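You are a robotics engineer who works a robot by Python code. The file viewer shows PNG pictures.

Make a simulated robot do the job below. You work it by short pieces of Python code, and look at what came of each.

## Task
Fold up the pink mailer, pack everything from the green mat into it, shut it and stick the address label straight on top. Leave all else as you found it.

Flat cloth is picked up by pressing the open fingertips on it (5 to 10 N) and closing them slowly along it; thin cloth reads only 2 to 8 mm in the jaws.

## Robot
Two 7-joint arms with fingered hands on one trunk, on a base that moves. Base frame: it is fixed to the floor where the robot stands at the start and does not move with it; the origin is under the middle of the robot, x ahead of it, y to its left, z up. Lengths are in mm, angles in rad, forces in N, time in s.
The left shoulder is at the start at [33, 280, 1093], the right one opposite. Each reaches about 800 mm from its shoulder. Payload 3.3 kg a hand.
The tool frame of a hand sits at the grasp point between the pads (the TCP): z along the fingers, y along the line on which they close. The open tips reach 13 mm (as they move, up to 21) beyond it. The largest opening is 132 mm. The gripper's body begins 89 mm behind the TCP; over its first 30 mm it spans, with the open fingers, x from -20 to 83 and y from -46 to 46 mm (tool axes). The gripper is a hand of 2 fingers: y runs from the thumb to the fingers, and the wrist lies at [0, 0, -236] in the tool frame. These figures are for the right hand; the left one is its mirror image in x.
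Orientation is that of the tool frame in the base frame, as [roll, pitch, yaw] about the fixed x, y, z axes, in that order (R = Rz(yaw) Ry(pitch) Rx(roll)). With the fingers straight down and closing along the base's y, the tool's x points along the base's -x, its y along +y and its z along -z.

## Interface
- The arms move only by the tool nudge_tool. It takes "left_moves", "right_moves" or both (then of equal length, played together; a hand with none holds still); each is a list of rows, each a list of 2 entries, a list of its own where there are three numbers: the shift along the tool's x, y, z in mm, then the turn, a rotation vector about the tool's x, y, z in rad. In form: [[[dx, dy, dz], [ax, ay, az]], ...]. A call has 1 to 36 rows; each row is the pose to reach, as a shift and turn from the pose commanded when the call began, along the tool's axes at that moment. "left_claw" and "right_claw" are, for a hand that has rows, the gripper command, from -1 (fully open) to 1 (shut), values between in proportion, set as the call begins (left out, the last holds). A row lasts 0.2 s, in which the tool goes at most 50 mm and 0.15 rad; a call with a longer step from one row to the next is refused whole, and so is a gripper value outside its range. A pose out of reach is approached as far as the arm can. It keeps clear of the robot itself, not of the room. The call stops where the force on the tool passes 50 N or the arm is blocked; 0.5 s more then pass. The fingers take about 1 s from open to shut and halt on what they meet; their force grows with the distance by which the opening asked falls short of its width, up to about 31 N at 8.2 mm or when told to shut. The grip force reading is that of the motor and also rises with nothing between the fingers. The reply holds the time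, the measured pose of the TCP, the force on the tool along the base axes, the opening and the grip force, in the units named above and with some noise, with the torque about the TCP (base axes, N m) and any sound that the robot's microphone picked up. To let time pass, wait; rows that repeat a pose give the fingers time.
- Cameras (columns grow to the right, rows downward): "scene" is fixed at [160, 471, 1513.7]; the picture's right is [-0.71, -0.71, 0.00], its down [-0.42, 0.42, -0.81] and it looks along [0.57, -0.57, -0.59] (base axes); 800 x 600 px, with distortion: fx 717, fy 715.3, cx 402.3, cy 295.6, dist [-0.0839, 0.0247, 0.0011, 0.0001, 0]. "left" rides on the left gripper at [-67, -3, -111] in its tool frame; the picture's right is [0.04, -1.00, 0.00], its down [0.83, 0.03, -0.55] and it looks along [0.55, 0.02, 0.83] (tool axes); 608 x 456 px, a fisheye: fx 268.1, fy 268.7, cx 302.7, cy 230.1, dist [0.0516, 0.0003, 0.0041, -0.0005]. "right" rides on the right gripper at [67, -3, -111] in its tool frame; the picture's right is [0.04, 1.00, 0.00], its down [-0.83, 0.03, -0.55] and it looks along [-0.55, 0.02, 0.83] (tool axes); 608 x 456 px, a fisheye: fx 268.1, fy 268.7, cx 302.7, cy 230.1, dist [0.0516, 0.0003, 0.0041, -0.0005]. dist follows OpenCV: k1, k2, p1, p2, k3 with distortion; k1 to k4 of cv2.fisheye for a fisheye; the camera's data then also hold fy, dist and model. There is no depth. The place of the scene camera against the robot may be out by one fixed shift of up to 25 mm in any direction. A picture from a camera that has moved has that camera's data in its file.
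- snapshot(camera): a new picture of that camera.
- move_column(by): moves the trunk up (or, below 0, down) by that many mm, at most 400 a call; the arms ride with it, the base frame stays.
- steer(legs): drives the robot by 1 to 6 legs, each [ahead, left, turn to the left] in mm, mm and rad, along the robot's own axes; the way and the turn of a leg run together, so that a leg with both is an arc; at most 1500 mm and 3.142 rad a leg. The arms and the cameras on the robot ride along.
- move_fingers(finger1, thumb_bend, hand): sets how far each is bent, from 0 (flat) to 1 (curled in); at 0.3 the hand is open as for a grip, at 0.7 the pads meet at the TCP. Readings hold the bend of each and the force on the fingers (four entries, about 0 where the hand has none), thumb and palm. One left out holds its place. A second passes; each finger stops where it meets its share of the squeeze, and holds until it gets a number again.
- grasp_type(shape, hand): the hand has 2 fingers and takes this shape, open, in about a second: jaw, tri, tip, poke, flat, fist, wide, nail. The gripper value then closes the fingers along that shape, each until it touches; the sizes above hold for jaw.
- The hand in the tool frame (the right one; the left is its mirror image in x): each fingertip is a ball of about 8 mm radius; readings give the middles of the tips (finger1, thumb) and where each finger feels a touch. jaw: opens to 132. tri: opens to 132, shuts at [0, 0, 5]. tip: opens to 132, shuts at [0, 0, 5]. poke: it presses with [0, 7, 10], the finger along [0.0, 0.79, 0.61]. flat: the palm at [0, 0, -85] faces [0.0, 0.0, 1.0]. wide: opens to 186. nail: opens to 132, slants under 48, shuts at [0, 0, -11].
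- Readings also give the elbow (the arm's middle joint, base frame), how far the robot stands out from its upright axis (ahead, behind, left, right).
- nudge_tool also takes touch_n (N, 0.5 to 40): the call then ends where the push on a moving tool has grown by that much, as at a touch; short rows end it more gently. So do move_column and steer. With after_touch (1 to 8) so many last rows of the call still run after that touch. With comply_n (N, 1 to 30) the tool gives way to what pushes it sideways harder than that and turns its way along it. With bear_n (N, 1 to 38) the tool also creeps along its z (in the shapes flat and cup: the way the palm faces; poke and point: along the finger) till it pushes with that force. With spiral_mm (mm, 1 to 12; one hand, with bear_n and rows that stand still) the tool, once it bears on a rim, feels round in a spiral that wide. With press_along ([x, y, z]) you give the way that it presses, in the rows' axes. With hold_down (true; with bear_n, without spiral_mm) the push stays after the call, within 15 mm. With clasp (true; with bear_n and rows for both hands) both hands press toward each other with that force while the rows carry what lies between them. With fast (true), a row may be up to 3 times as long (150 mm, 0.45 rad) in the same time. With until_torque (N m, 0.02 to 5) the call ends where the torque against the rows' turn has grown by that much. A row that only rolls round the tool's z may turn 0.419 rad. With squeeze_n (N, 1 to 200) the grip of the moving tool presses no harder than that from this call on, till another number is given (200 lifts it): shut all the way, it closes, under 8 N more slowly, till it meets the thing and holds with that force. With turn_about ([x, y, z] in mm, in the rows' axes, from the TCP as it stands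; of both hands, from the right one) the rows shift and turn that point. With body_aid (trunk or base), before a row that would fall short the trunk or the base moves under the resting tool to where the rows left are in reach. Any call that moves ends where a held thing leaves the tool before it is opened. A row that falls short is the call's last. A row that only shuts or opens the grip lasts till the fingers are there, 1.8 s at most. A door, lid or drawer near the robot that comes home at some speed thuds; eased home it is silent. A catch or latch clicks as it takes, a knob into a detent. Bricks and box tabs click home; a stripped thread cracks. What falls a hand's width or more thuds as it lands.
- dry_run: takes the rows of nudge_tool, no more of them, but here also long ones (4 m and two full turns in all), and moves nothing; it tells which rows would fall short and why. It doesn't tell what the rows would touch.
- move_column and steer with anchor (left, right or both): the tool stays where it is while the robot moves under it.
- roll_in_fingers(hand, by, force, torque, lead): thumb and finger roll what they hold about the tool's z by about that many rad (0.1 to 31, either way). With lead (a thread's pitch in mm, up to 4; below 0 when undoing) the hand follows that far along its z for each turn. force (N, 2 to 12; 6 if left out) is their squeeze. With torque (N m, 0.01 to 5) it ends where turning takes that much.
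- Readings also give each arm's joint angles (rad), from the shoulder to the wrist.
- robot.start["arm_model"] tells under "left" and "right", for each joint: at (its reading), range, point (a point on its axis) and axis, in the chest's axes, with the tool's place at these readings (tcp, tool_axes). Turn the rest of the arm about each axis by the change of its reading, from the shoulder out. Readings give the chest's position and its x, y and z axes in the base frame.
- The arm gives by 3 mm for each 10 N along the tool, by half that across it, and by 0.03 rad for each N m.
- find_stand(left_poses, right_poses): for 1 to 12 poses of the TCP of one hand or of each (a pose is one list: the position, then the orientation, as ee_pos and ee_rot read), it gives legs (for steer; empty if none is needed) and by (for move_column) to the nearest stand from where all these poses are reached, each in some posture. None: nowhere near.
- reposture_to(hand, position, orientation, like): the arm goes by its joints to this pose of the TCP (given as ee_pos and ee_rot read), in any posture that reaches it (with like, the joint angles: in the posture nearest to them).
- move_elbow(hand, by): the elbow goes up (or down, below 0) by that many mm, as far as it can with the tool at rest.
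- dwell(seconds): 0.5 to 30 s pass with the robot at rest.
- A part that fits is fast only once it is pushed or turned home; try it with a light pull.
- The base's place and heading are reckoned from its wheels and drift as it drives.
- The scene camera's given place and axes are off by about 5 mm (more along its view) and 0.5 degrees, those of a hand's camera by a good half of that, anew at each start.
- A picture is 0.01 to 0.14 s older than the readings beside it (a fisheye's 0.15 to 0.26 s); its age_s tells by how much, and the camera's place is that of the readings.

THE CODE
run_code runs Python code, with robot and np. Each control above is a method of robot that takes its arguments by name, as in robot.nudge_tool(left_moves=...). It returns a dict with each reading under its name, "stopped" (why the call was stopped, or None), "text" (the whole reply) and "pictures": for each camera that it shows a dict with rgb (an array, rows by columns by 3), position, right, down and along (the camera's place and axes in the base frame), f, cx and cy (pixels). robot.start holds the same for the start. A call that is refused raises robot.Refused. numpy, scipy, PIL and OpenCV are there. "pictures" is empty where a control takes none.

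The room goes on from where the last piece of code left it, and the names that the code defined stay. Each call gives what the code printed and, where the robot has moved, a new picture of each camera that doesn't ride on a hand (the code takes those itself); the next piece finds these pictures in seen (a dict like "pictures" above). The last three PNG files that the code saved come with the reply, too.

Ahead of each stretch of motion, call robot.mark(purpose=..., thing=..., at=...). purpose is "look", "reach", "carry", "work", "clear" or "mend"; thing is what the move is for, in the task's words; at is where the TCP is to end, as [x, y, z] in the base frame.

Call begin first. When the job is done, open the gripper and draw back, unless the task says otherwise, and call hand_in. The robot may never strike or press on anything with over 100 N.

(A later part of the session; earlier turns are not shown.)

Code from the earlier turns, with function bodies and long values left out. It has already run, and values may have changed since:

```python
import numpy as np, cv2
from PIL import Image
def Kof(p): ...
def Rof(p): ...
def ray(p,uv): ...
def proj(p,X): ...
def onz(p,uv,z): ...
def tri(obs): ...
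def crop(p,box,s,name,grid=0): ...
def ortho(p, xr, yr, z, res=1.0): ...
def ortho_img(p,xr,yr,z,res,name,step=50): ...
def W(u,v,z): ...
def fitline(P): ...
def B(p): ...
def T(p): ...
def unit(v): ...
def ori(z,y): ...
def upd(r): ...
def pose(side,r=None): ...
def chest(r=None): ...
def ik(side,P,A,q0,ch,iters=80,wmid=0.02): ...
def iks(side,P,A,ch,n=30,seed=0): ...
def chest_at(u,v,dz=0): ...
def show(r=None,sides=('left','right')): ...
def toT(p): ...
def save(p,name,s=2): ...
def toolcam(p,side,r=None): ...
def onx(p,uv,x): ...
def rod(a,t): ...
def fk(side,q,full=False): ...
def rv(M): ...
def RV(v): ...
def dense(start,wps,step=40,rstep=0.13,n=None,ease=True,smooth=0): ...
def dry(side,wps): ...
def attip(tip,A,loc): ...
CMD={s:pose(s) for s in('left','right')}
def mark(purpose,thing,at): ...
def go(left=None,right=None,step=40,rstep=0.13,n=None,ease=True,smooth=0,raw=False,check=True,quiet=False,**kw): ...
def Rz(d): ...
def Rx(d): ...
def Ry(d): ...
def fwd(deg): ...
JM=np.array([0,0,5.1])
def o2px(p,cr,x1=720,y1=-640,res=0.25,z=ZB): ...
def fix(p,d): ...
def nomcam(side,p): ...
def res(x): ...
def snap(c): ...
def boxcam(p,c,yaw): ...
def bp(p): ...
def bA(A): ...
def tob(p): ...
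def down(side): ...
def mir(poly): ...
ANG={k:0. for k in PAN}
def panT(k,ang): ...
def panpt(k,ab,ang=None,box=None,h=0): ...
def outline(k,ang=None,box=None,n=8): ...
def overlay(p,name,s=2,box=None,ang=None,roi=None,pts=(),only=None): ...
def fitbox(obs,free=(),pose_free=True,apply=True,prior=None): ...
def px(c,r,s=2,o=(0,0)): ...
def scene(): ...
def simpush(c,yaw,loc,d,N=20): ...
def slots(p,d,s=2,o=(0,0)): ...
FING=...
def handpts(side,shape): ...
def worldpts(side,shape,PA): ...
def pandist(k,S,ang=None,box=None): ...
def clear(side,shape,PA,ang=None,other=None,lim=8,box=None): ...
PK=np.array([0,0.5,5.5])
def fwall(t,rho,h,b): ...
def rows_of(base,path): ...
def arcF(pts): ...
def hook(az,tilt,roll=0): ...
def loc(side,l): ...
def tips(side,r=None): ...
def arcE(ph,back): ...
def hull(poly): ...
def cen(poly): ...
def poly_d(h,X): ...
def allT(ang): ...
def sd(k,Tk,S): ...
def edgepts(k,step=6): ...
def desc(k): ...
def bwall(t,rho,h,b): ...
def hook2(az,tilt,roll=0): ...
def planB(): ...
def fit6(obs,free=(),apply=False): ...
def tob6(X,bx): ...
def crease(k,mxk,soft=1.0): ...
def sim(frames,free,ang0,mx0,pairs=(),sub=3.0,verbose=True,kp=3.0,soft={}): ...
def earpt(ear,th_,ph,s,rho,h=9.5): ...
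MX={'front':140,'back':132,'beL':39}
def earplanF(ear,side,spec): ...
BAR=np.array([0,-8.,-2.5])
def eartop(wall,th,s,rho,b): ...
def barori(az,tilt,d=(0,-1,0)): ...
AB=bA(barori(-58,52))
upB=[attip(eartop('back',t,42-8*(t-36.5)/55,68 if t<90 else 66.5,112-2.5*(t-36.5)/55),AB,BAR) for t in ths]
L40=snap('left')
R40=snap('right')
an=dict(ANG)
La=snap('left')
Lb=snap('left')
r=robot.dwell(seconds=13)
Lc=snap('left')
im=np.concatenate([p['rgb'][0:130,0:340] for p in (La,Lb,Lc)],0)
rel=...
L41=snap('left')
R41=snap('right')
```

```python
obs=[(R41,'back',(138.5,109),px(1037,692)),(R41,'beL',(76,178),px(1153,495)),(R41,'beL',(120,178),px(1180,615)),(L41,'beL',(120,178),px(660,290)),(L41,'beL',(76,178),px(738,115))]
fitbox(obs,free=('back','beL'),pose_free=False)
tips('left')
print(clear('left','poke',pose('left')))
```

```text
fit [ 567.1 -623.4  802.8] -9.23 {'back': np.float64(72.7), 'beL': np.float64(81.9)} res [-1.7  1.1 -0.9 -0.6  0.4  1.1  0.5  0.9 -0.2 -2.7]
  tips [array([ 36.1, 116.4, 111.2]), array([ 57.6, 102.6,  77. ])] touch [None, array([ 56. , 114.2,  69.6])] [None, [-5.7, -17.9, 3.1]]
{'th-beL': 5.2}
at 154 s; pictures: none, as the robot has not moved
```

```python
FING['wide']={'th':[(-30,-92),(-63.5,-55),(-85,-31),(-102,-12.5)],'f1':[(30,-92),(63.5,-55),(85,-31),(102,-12.5)]}
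FING['w160']={'th':[(-30,-92),(-61,-53),(-77,-25),(-88,-3)],'f1':[(30,-92),(61,-53),(77,-25),(88,-3)]}
el=np.radians(27)
AS=bA(ori((0,-np.cos(el),-np.sin(el)),(1,0,0)))
WT=np.array([0,0,-12.5])
ANG['back']=66
out=[attip(eartop('back',70,52,84,118),AB,BAR),attip(bp((45,175,92)),bA(hook2(-70,55,10)),PK),attip(bp((10,175,55)),bA(hook2(-82,61,-45)),PK),attip(bp((0,150,30)),AS,WT)]
for w in dense(CMD['left'],out,n=20): print(tob(w[0]),clear('left','poke',w,ANG,other=('right','open',pose('right')),lim=14))
print(dry('left',out))
for b_,z_ in ((150,30),(125,20),(108,17),(103,17)):
    print(b_,clear('left','wide',attip(bp((0,b_,z_)),AS,WT),ANG,other=('right','open',pose('right')),lim=25))
an=dict(ANG); an['back']=an['front']=91
for b_,z_ in ((100,44),(97,44)):
    w=attip(bp((0,b_,z_)),AS,np.array([0,0,-3.]))
    print(b_,clear('left','w160',w,an,other=('right','open',pose('right')),lim=25))
print(dry('left',out+[attip(bp((0,105,17)),AS,WT),w]))
```

```text
[ 51.4 110.5  99.6] {}
[ 49.6 125.7  98.5] {}
[ 47.9 140.9  97.5] {}
[ 46.1 156.   96.4] {}
[ 44.4 171.2  95.3] {}
[ 41.4 179.5  92.5] {}
[ 36.8 179.6  87.6] {}
[ 32.3 179.6  82.7] {}
[ 27.8 179.7  77.7] {}
[ 23.2 179.7  72.8] {}
[ 18.7 179.8  67.9] {}
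[ 14.1 179.8  63. ] {}
[  9.6 179.9  58. ] {}
[  7.7 174.3  52.9] {}
[  6.3 167.9  47.7] {}
[  4.9 161.4  42.5] {}
[  3.5 155.   37.3] {}
[  2.1 148.5  32.1] {}
[  0.7 142.1  26.9] {'th-beL': 13.9}
[ -0.  138.9  24.3] {'th-beL': 12.5}
every row is in reach
left fingertips at the last pose, as now bent (base frame): [[712.0, -259.0, 841.0], [701.0, -296.0, 823.0]]
150 {'th-table': 24.6, 'f1-table': 24.6}
125 {'th-front': 14.0, 'th-feL': 13.9, 'th-outL': 21.0, 'th-table': 14.6, 'f1-back': 15.4, 'f1-beL': 15.1, 'f1-outL': 21.0, 'f1-table': 14.6}
108 {'th-base': 20.9, 'th-front': 1.3, 'th-feL': 1.4, 'th-outL': 18.2, 'th-table': 11.6, 'f1-base': 20.9, 'f1-back': 2.8, 'f1-beL': 2.3, 'f1-outL': 18.2, 'f1-table': 11.6}
103 {'th-base': 19.5, 'th-front': -2.7, 'th-feL': -2.7, 'th-outL': 18.2, 'th-table': 11.6, 'f1-base': 19.5, 'f1-back': -1.3, 'f1-beL': -1.5, 'f1-outL': 18.2, 'f1-table': 11.6}
100 {'th-front': -0.4, 'th-feL': 0.2, 'f1-back': -0.4, 'f1-lid': 10.5, 'f1-beL': 0.0, 'f1-dustL': 6.9}
97 {'th-front': -2.0, 'th-feL': -1.5, 'f1-back': -2.0, 'f1-lid': 8.6, 'f1-beL': -1.8, 'f1-dustL': 5.3}
every row is in reach
left fingertips at the last pose, as now bent (base frame): [[718.0, -303.0, 859.0], [707.0, -340.0, 842.0]]
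at 154 s; pictures: scene
```

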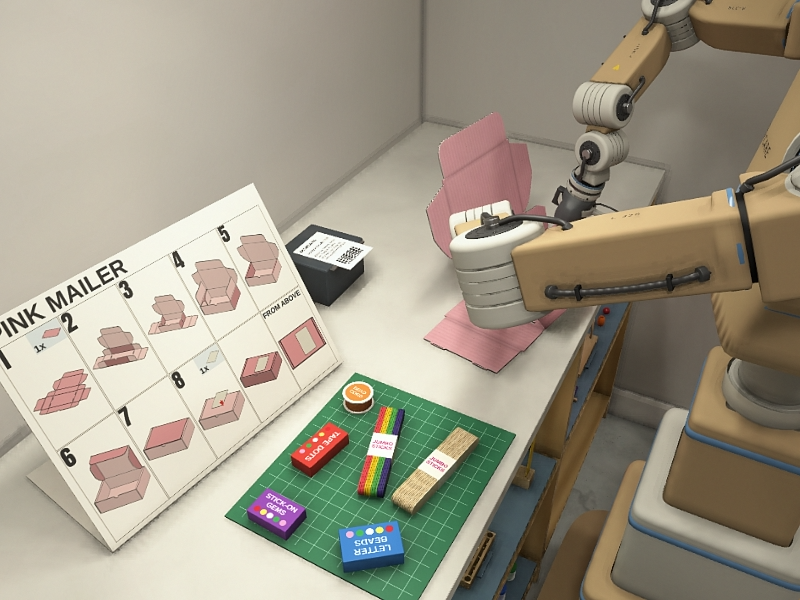

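```python
out[-1]=attip(bp((0,165,34)),AS,WT)
mark('reach','left ends of the front and back walls of the pink mailer',out[-1][0])
go(left=out,smooth=1)
r=robot.grasp_type(shape='wide',hand='left'); upd(r); show(sides=('left',))
L42=snap('left'); R42=snap('right')
overlay(L42,'l.png',only=['base','front','feL','outL','beL','back','lid','dustL','feR','beR','outR'])
```

```text
NOTE ["left joints allow a turn about the tool's z of: [6.283, -1.047]"]
t 158.3 stopped: None {}
left P [ 590.2 -471.8  831.1] z [-0.14, -0.88, -0.45] y [0.99, -0.16, -0.0] F [-0.4  0.4  0.4] w 0.0 gf 0.1 ff [0.0, 0.0, 0.1, 0.0, 0.0, 0.1]
    q [1.025, -0.002, -1.606, 0.374, -0.759, 0.909, 1.874] elbow [ 443.5 -198.9 1112.8] tips [[0.6, 10.4, -32.8], [0.3, 0.1, 5.3]]
t 159.2 stopped: None {}
left P [ 589.3 -470.6  830.1] z [-0.14, -0.88, -0.45] y [0.99, -0.16, -0.0] F [-0.5 -0.4 -0.7] w 178.1 gf 0.1 ff [0.0, 0.0, 0.0, 0.0, 0.0, 0.1]
    q [1.023, -0.002, -1.607, 0.374, -0.757, 0.909, 1.874] elbow [ 442.5 -198.7 1106.7] tips [[0.2, 97.5, -10.2], [0.0, -97.5, -11.7]]
at 159 s; pictures: scene, l.png
```

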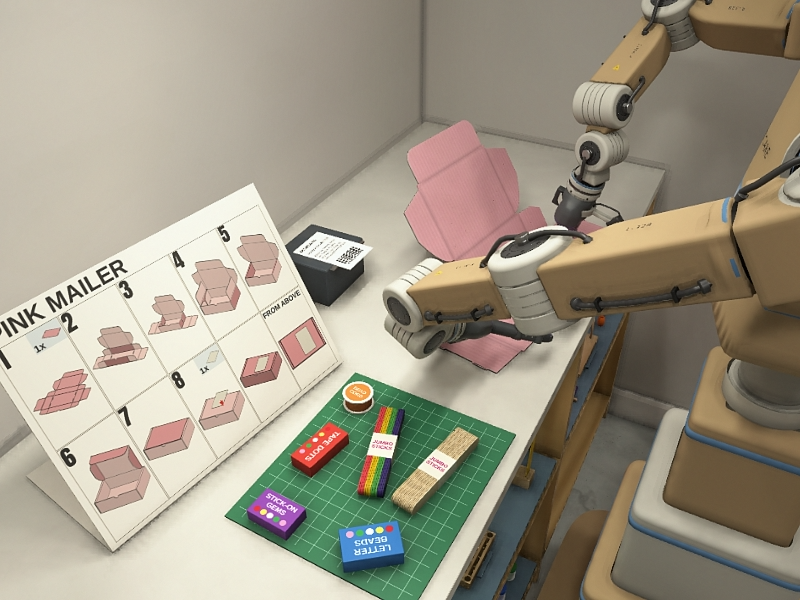

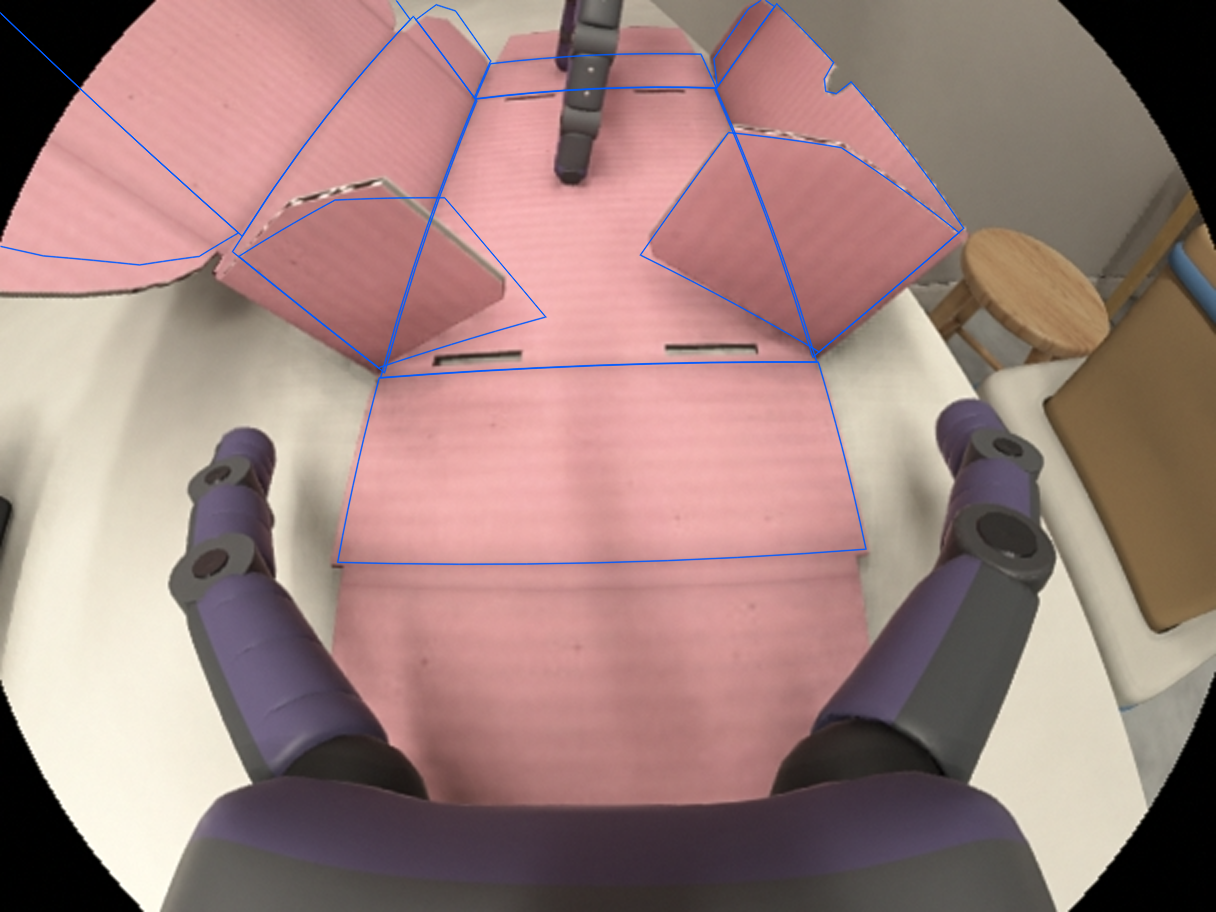

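```python
obs=[(L42,'back',(138.5,109),px(214,274)),(L42,'beL',(120,178),px(381,180)),(L42,'beL',(133,153),px(288,204)),(L42,'front',(-138,109),px(966,234)),(L42,'feL',(-120,178),px(733,128)),(L42,'feL',(-133,153),px(843,145))]
fitbox(obs,free=('back','beL','front','feL'),pose_free=False)
L42=snap('left'); save(L42,'l.png')
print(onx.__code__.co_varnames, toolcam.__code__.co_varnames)
P,A=pose('left')
def tool_on_x(p,uv,x0):
    d=ray(p,uv); o=np.array(p['position']); 
    o=(o-P)@A; d=np.array(d).ravel()@A
    return o+d*(x0-o[0])/d[0]
for uv,x0 in (((210,563),-11),((218,476),-9.5),((1006,537),-11),((1007,447),-9.5),((246,452),0),((964,426),0)):
    print(tool_on_x(L42,px(*uv),x0))
```

```text
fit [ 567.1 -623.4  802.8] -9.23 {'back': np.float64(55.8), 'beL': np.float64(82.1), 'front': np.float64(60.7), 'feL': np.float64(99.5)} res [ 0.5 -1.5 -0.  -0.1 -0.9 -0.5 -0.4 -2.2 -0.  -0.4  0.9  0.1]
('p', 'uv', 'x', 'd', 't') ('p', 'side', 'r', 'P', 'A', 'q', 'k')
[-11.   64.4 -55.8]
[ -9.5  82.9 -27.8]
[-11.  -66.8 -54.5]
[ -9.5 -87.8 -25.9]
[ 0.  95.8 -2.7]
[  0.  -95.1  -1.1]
at 159 s; pictures: l.png
```

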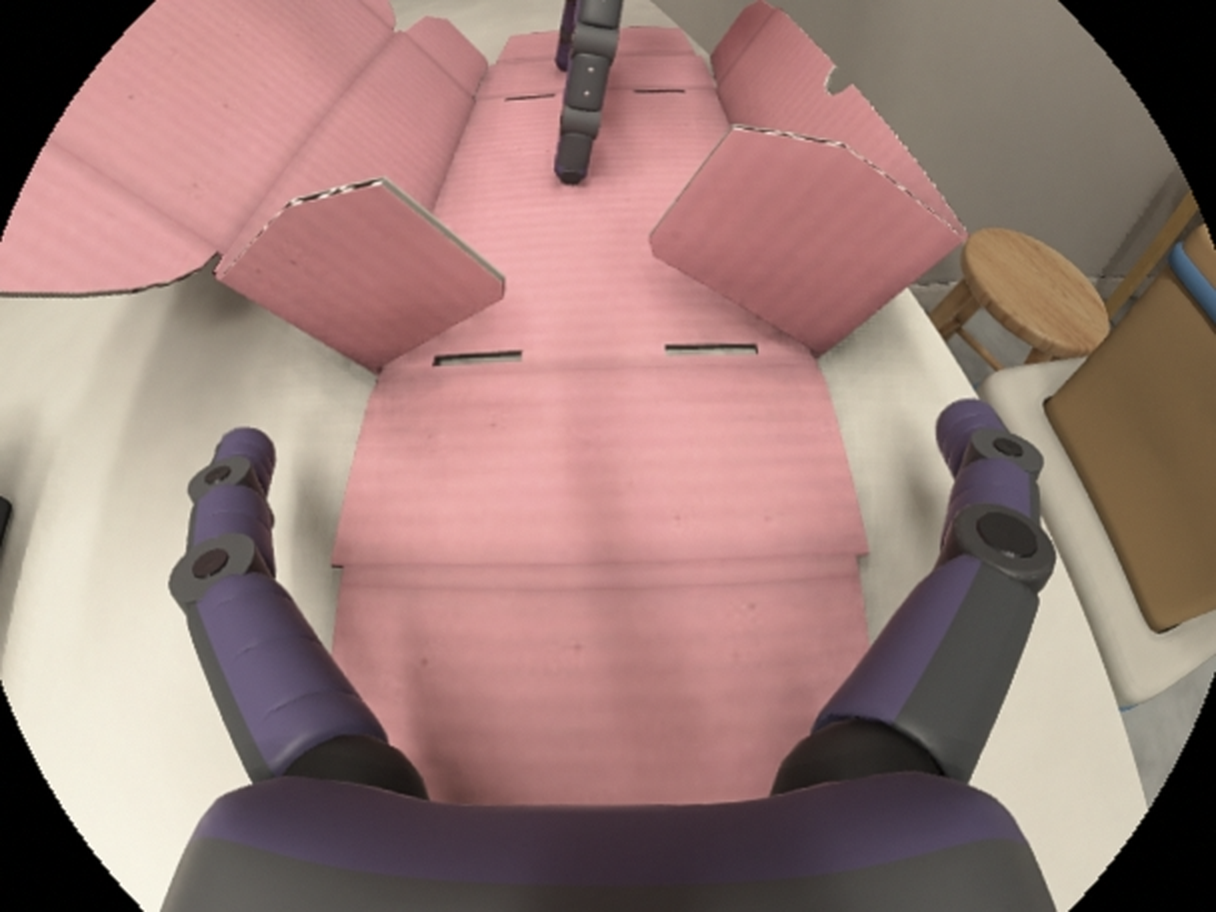

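```python
WT=np.array([0,0,-11.5])
ins_=[attip(bp((1,128,19)),AS,WT),attip(bp((1,107,14)),AS,WT)]
mark('reach','left ends of the front and back walls of the pink mailer',ins_[-1][0])
go(left=ins_,n=5)
tips('left')
L43=snap('left'); overlay(L43,'l.png',only=['base','front','feL','outL','beL','back'])
```

```text
NOTE ["left joints allow a turn about the tool's z of: [5.585, -0.524]"]
t 160.8 stopped: None {}
left P [ 579.4 -526.1  811.5] z [-0.15, -0.88, -0.45] y [0.99, -0.16, -0.0] F [ 0.  -0.2  0.6] w 186.1 gf 0.0 ff [0.3, 0.1, 0.1, 0.0, 0.0, 0.0]
    q [0.962, -0.138, -2.033, 0.305, -0.035, 0.99, 2.55] elbow [ 418.8 -233.7 1092.7] tips [[-0.4, 102.7, -12.9], [-0.8, -102.2, -14.8]]
  tips [array([ 99.3, 109.1,  14.7]), array([-105.6,  111.1,   16.2])] touch [None, array([-21.4,  92.7,  12.4])] [None, [-5.7, -17.9, 3.1]]
at 161 s; pictures: scene, l.png
```

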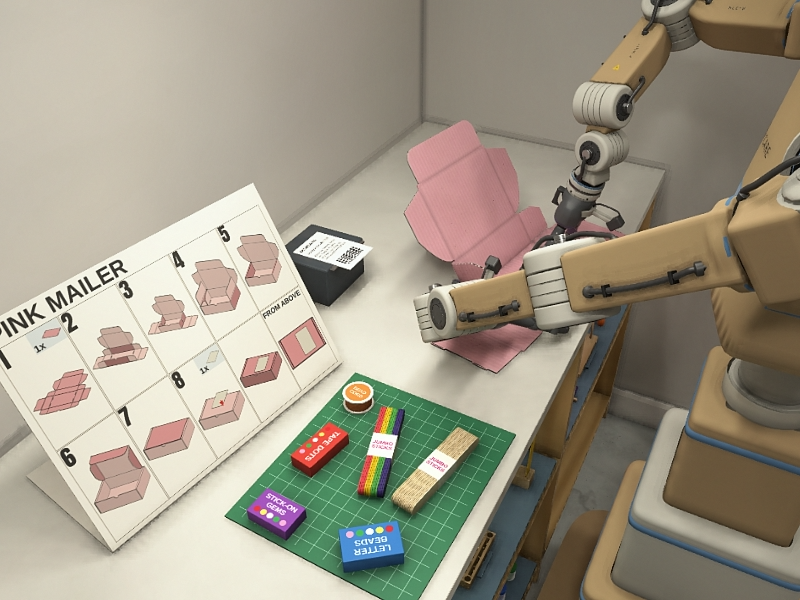

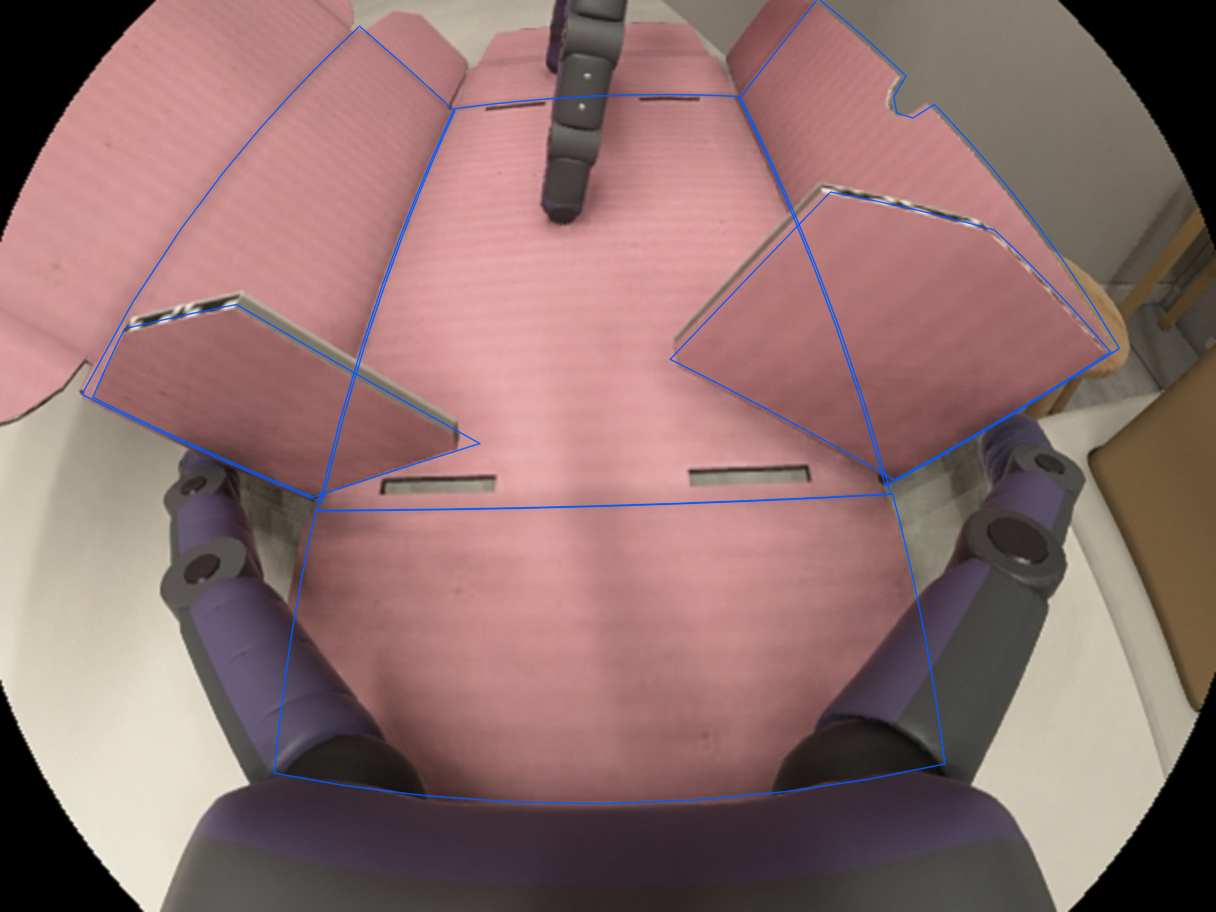

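```python
WT=np.array([0,0,-13.])
up_=[attip(bp((1,104,16)),AS,WT),attip(bp((1,103.5,32)),AS,WT),attip(bp((1,104,49)),AS,WT)]
mark('work','stand the front and back walls of the pink mailer upright',up_[-1][0])
go(left=up_,n=6)
tips('left'); show(sides=('right',))
L44=snap('left'); an=dict(ANG); an['back']=an['front']=72
overlay(L44,'l.png',ang=an,only=['base','front','feL','outL','beL','back'])
```

```text
NOTE ["left joints allow a turn about the tool's z of: [6.283, -1.047]"]
t 162.5 stopped: None {}
left P [ 581.7 -531.3  845.3] z [-0.14, -0.88, -0.45] y [0.99, -0.16, -0.0] F [-0.5  0.1 -0.7] w 184.7 gf 0.0 ff [1.6, 0.0, 0.0, 0.0, 0.5, 0.1]
    q [1.089, 0.03, -1.951, 0.724, -0.138, 0.77, 2.519] elbow [ 448.8 -187.7 1119.8] tips [[-0.4, 102.7, -12.9], [-0.1, -101.5, -15.2]]
  tips [array([102.3, 104.7,  48.4]), array([-101.9,  106.6,   49.7])] touch [array([ 92.1, 110.2,  54.8]), array([-91.3, 109.6,  55.6])] [[-3.6, 92.5, -20.7], [-4.1, -90.9, -20.5]]
t 162.5 stopped: None {}
right P [ 568.4 -699.6  815.3] z [0.25, -0.03, -0.97] y [0.12, 0.99, 0.0] F [ 0.9  0.1 25.5] w 132.1 gf 0.2 ff [12.8, 0.0, 0.0, 0.0, 12.1, 0.0]
    q [1.506, 0.522, -2.166, 1.784, -0.888, -0.44, 1.307] elbow [ 453.1 -855.7 1230.7] tips [[0.8, 73.8, 5.6], [-0.6, -74.7, 4.6]]
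at 163 s; pictures: scene, l.png
```

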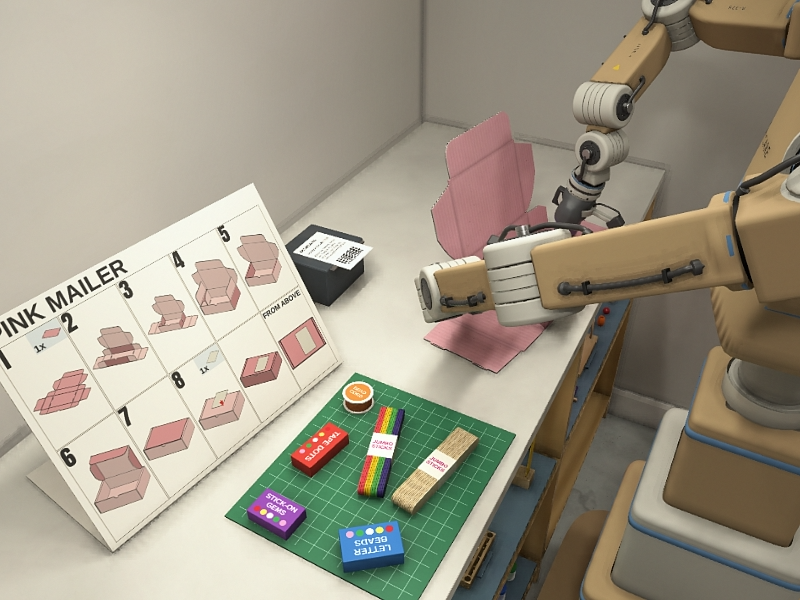

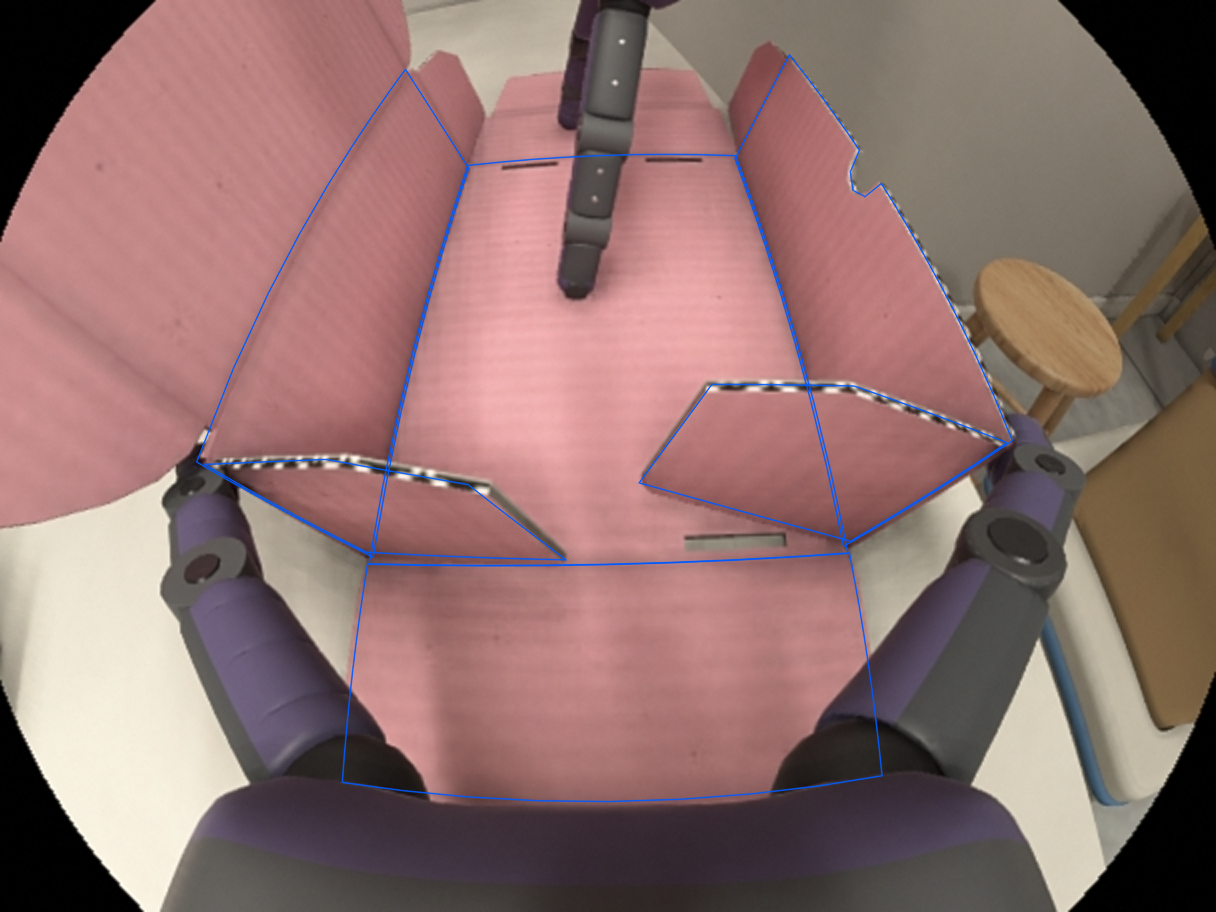

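```python
w=attip(bp((0.5,107,48)),AS,WT)
go(left=[w],n=4,left_claw=1,squeeze_n=7)
tips('left')
L45=snap('left'); an['back']=an['front']=91
overlay(L45,'l.png',ang=an,only=['base','front','feL','outL','beL','back'])
```

```text
NOTE ["left joints allow a turn about the tool's z of: [6.283, -1.047]"]
t 163.8 stopped: None {}
left P [ 582.3 -528.5  845.2] z [-0.14, -0.88, -0.45] y [0.99, -0.16, 0.0] F [0.6 1.2 1. ] w 180.1 gf 5.0 ff [1.7, 0.0, 0.1, 0.0, 0.5, 0.1]
    q [1.089, 0.04, -1.951, 0.735, -0.138, 0.768, 2.513] elbow [ 449.2 -184.7 1118.2] tips [[-0.3, 97.4, -9.1], [-0.3, -95.3, -10.2]]
  tips [array([ 97.1, 104.3,  46.9]), array([-95.6, 104.8,  47.2])] touch [array([ 87.7, 109.3,  51.5]), array([-87.4, 109.6,  52.2])] [[-2.1, 88.1, -15.7], [-2.6, -87.0, -16.7]]
at 164 s; pictures: scene, l.png
```

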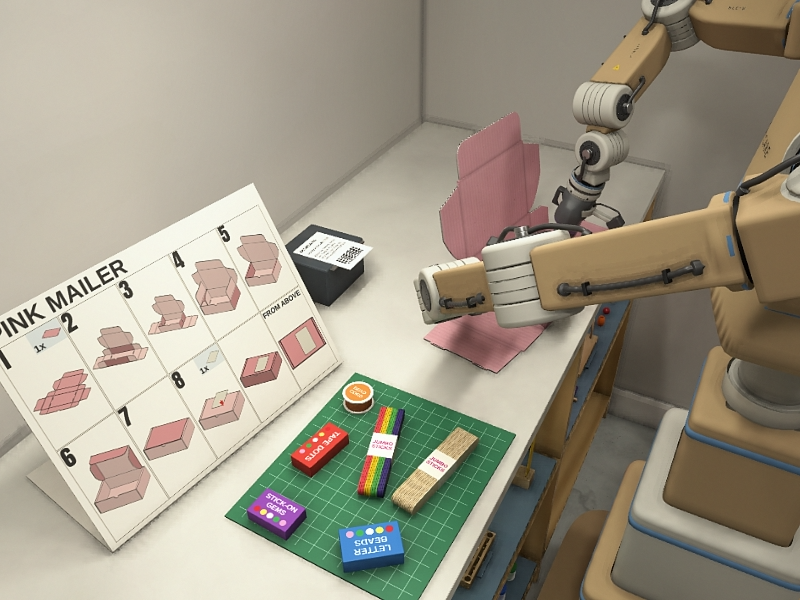

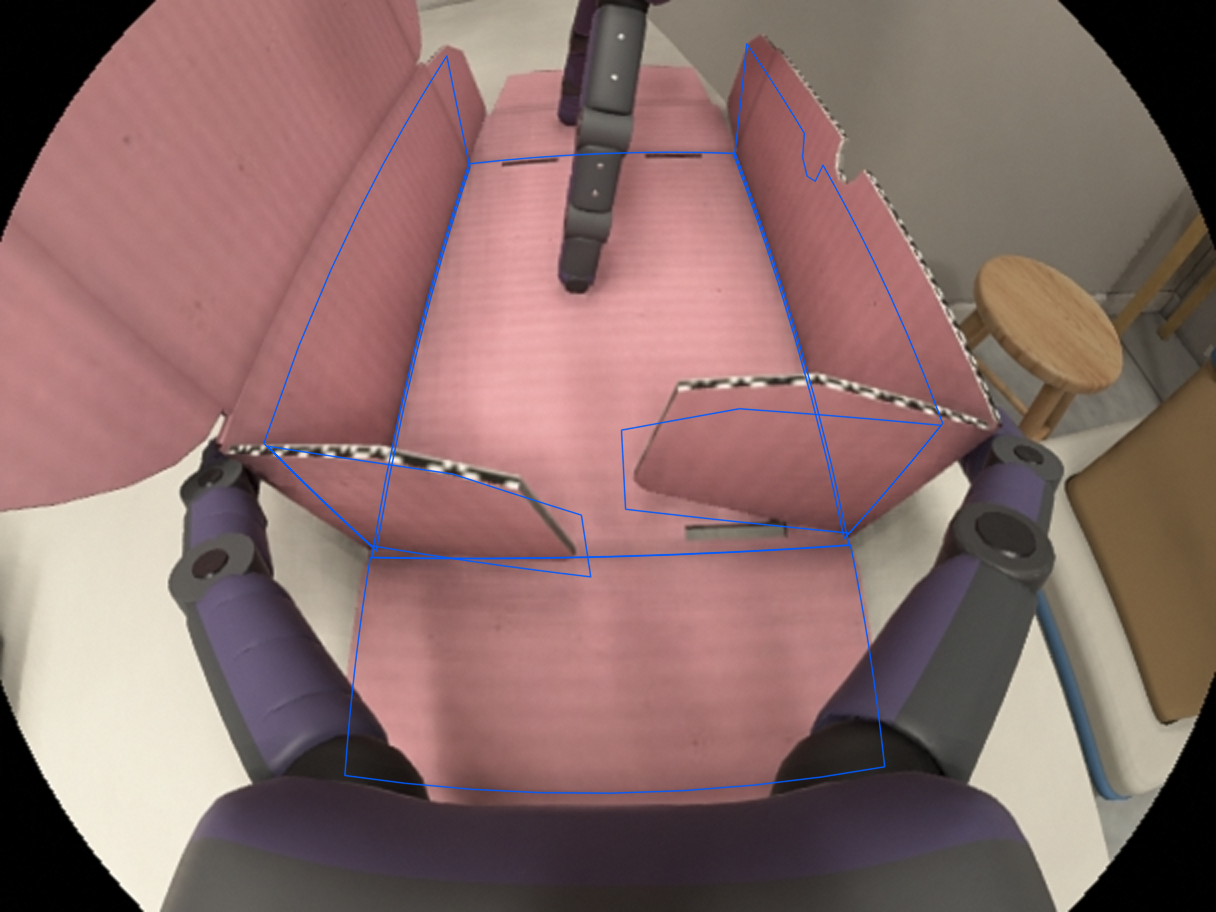

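```python
go(left=[CMD['left']],n=6,left_claw=1,squeeze_n=24)
tips('left'); show(sides=('right',))
L46=snap('left'); an['back']=an['front']=91
overlay(L46,'l.png',ang=an,only=['base','front','feL','outL','beL','back'])
```

```text
NOTE ["left joints allow a turn about the tool's z of: [6.283, -1.047]"]
t 165.5 stopped: None {}
left P [ 584.  -528.   844.8] z [-0.14, -0.88, -0.45] y [0.99, -0.16, 0.0] F [4.4 3.1 1.9] w 154.5 gf 17.9 ff [12.3, 0.1, 0.0, 0.0, 8.4, 0.0]
    q [1.091, 0.04, -1.951, 0.731, -0.138, 0.773, 2.513] elbow [ 447.6 -184.  1121.3] tips [[0.5, 81.1, -1.1], [0.5, -80.3, -0.3]]
  tips [array([82.4, 98.1, 42.1]), array([-79. ,  97.3,  41.7])] touch [array([ 76.2, 108.5,  48.3]), array([-71.4, 102.5,  44.9])] [[-0.4, 74.9, -13.2], [0.0, -72.7, -6.4]]
t 165.5 stopped: None {}
right P [ 568.4 -699.5  815.1] z [0.25, -0.03, -0.97] y [0.12, 0.99, 0.0] F [ 1.2 -1.  26.6] w 132.0 gf 0.1 ff [13.1, 0.0, 0.0, 0.1, 11.8, 0.0]
    q [1.506, 0.52, -2.166, 1.785, -0.888, -0.442, 1.307] elbow [ 453.1 -855.7 1230.7] tips [[0.1, 74.3, 5.2], [0.5, -75.0, 4.1]]
at 166 s; pictures: scene, l.png
```

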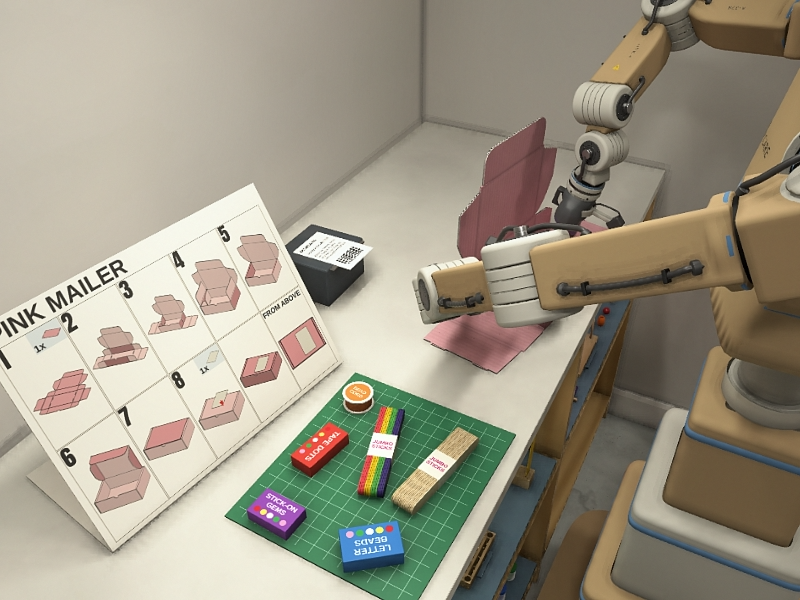

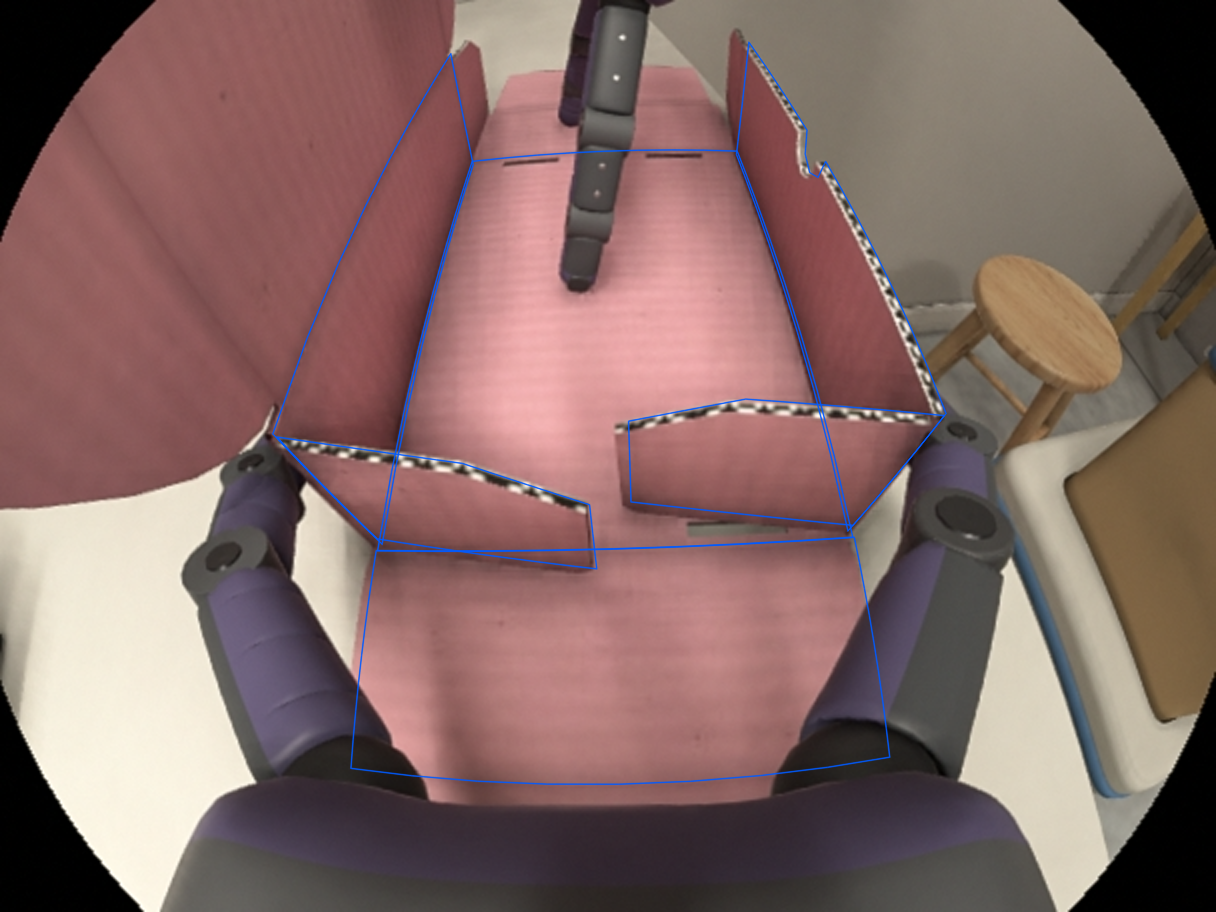

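```python
mark('work','hold the pink mailer down by its walls',CMD['left'][0])
go(left=[CMD['left']],n=4,bear_n=14,press_along=down('left'))
tips('left'); show(sides=('right',))
print(tob(CMD['left'][0]),tob(pose('left')[0]))
ANG['back']=91; ANG['front']=91.5
L47=snap('left'); overlay(L47,'l.png',only=['base','front','feL','outL','beL','back','feR','beR','outR','inR'])
```

```text
NOTE ["left joints allow a turn about the tool's z of: [6.283, -1.047]"]
t 166.8 stopped: None {}
left P [ 583.5 -526.7  845.2] z [-0.14, -0.88, -0.45] y [0.99, -0.16, 0.0] F [ 3.2  2.5 13.6] w 151.2 gf 23.8 ff [21.2, 0.0, 0.1, 0.0, 18.4, 0.0]
    q [1.086, 0.028, -1.953, 0.7, -0.138, 0.792, 2.512] elbow [ 448.  -191.4 1116. ] tips [[0.2, 79.0, -0.3], [-0.7, -80.0, 0.6]]
  tips [array([79.7, 98.3, 42.6]), array([-79.3,  97.2,  42.6])] touch [array([ 75.3, 110.1,  48. ]), array([-73.1, 106.3,  46.4])] [[0.6, 74.6, -13.3], [-0.1, -73.8, -9.2]]
t 166.8 stopped: None {}
right P [ 568.3 -699.5  815.1] z [0.25, -0.03, -0.97] y [0.11, 0.99, 0.0] F [ 1.4 -1.6 24.3] w 132.0 gf 0.1 ff [12.7, 0.0, 0.1, 0.2, 12.0, 0.0]
    q [1.506, 0.52, -2.166, 1.78, -0.887, -0.44, 1.304] elbow [ 453.1 -855.7 1230.7] tips [[0.1, 74.3, 5.2], [0.5, -75.0, 4.1]]
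[ 0.3 96.4 39.8] [ 0.7 98.  42.4]
at 167 s; pictures: scene, l.png
```

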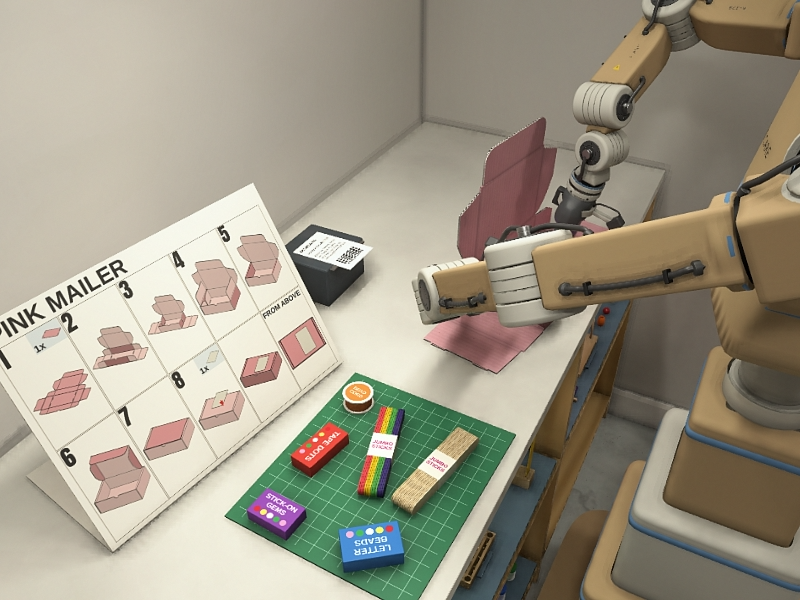

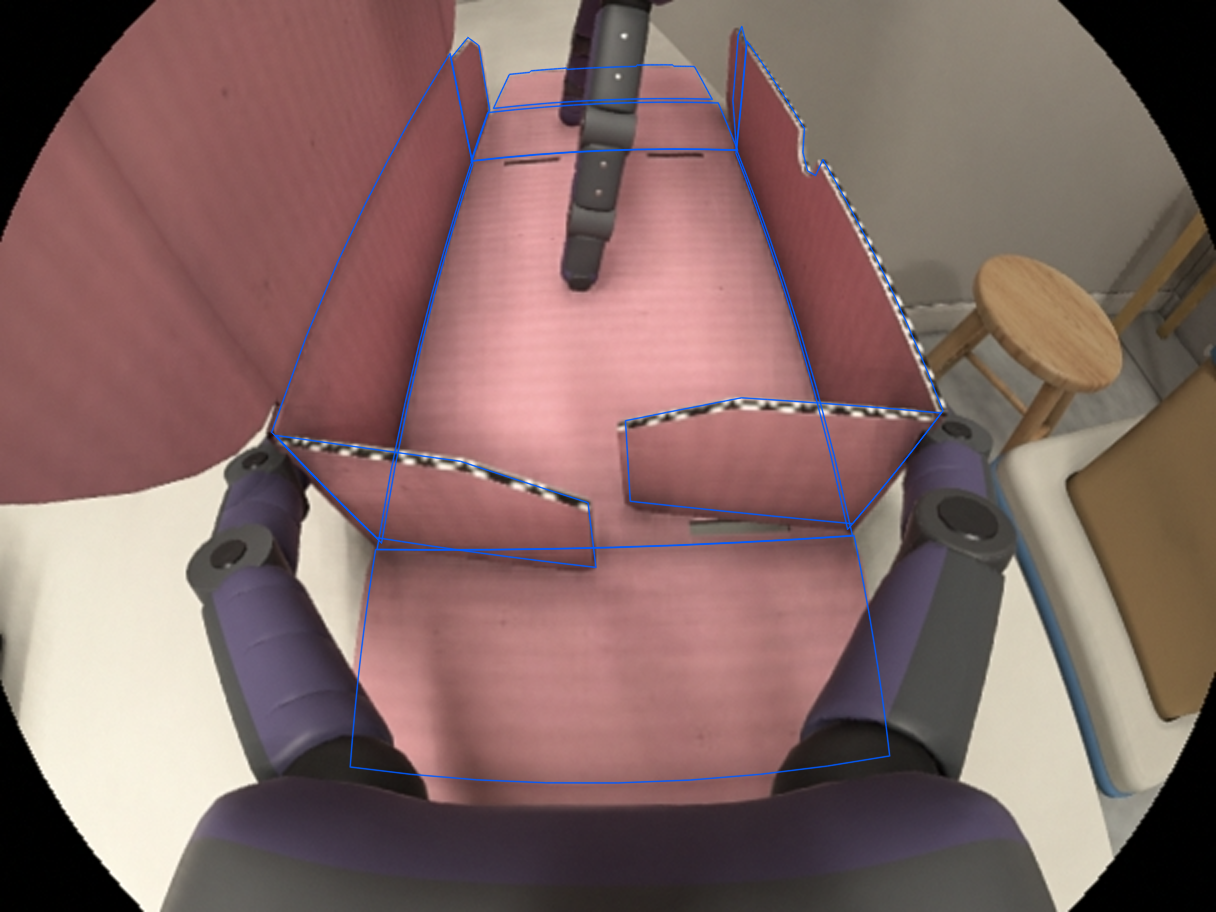

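```python
FING['w150']={'th':[(-30,-92),(-62,-53),(-76,-24),(-80,0)],'f1':[(30,-92),(62,-53),(76,-24),(80,0)]}
LH=lambda:('left','w150',pose('left'))
ABR=bA(barori(62,42,(0,1,0)))
outR=[attip(bp((15,-82,22)),bA(fwd(15)),JM),attip(bp((25,-150,52)),bA(ori((0.29,0.3,-0.9),(-0.1,0.95,0.28))),JM),attip(bp((55,-215,62)),ABR,JM)]
for w in dense(pose('right'),outR,n=8): print(tob(w[0]),clear('right','open',w,ANG,other=LH(),lim=14))
swB=[attip(bp((90,-195,40)),ABR,PK),attip(earpt('beR',91,-2,54,36,11),ABR,PK)]+[attip(earpt('beR',91,ph,54,35,9.3),ABR,PK) for ph in (20,45,70,95,120,145,162,171)]
fr=[[('right','poke',w)] for w in [outR[-1]]+swB]
an,mx,log=sim(fr,['beR'],dict(ANG),dict(MX))
for ph,w in zip((0,0,20,45,70,95,120,145,162,171),swB):
    a2=dict(ANG); a2['beR']=ph
    print(ph,tob(w[0]),clear('right','poke',w,a2,other=LH(),lim=12))
print(dry('right',outR+swB))
```

```text
[ 13.7 -81.6  26.2] {'f1-base': 13.9}
[  16.7 -103.7   36.2] {}
[  19.9 -126.    45.7] {}
[  23.1 -148.3   55.3] {}
[  31.1 -168.5   59. ] {}
[  40.  -188.3   61.7] {}
[  48.9 -208.1   64.4] {}
[  53.4 -218.    65.8] {}
{'beR': 0} {} low 54.7
{'beR': 0} {} low 32.7
{'beR': 0} {} low 28.1
{'beR': 19} {'rth-beR': 1.7} low 26.7
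{'beR': 44} {'rth-beR': 1.5} low 26.3
{'beR': 69} {'rth-beR': 1.2} low 26.1
{'beR': 94} {'rth-beR': 1.0} low 25.9
{'beR': 119} {'rth-beR': 0.9} low 26.0
{'beR': 144} {'rth-beR': 0.9} low 26.2
{'beR': 161} {'rth-beR': 1.0} low 26.5
{'beR': 170} {'rth-beR': 1.0} low 26.6
0 [  88.4 -198.7   43.8] {}
0 [  83.3 -166.3   39.2] {'th-beR': 1.9, 'f1-beR': 8.9, 'f1-dustR': 2.7}
20 [  60.8 -166.3   37.8] {'th-beR': 0.1, 'f1-beR': 11.4}
45 [  39.1 -156.8   37.4] {'th-beR': 0.1}
70 [  23.4 -139.1   37.2] {'th-beR': 0.1}
95 [  16.7 -116.4   37.1] {'th-beR': 0.1}
120 [ 20.3 -93.   37.1] {'th-beR': 0.1}
145 [ 33.3 -73.3  37.3] {'th-beR': 0.1}
162 [ 46.5 -63.9  37.6] {'th-beR': 0.1}
171 [ 54.4 -60.6  37.7] {'th-back': 7.6, 'th-beR': 0.1, 'palm-dustR': 8.4}
every row is in reach
right fingertips at the last pose, as now bent (base frame): [[762.0, -424.0, 866.0], [812.0, -539.0, 787.0]]
at 167 s; pictures: scene
```

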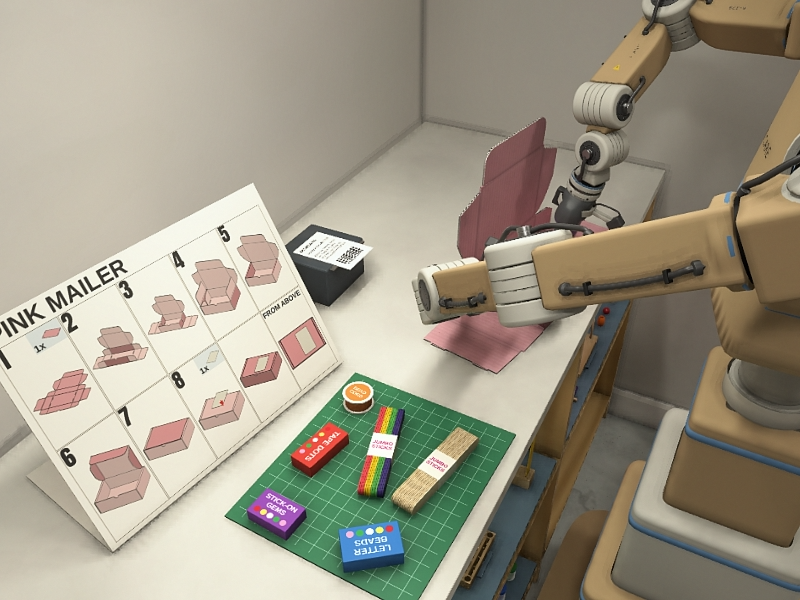

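```python
mark('reach','back-right ear of the pink mailer',outR[-1][0])
go(right=outR,n=8,smooth=1)
r=robot.grasp_type(shape='poke',hand='right'); upd(r); show(); tips('left')
L48=snap('left'); R48=snap('right')
overlay(L48,'l.png',only=['base','front','feL','outL','beL','back','feR','beR','outR','inR']); overlay(R48,'r.png',only=['base','front','feL','outL','beL','back','feR','beR','outR','inR','dustR'])
```

```text
NOTE ["right joints allow a turn about the tool's z of: [2.618, -3.491]"]
t 169.0 stopped: None {}
right P [ 582.5 -846.8  870.3] z [0.4, 0.53, -0.75] y [-0.1, 0.84, 0.54] F [-0.  -0.4  0.4] w 130.8 gf 0.1 ff [0.0, 0.0, 0.0, 0.1, 0.0, 0.0]
    q [1.431, 1.279, -2.103, 1.557, -0.288, 0.387, 0.405] elbow [  291.7 -1001.5  1232.9] tips [[0.1, 74.3, 5.2], [-0.2, -75.1, 3.8]]
t 170.6 stopped: None {}
left P [ 584.8 -528.5  843.5] z [-0.14, -0.88, -0.45] y [0.99, -0.16, 0.0] F [ 3.   4.6 14.8] w 132.5 gf 24.0 ff [21.6, 0.0, 0.0, 0.1, 19.6, 0.0]
    q [1.094, 0.045, -1.948, 0.737, -0.14, 0.771, 2.512] elbow [ 449.5 -180.3 1119.3] tips [[-0.1, 78.5, 0.6], [0.3, -81.7, 0.0]]
right P [ 584.1 -846.5  869.4] z [0.4, 0.53, -0.75] y [-0.1, 0.84, 0.54] F [-0.3  0.2 -0.4] w 0.1 gf 0.1 ff [0.0, 0.1, 0.1, 0.0, 0.0, 0.1]
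    q [1.429, 1.278, -2.105, 1.555, -0.288, 0.386, 0.407] elbow [  293.8 -1002.9  1231.5] tips [[-0.7, 10.0, -30.5], [0.8, 3.1, 5.6]]
  tips [array([80.7, 96.2, 40.8]), array([-79.5,  96.3,  40.1])] touch [array([ 75.5, 108.8,  47.1]), array([-72.9, 107. ,  45.5])] [[0.0, 73.4, -13.5], [0.3, -75.0, -11.9]]
at 171 s; pictures: scene, l.png, r.png
```

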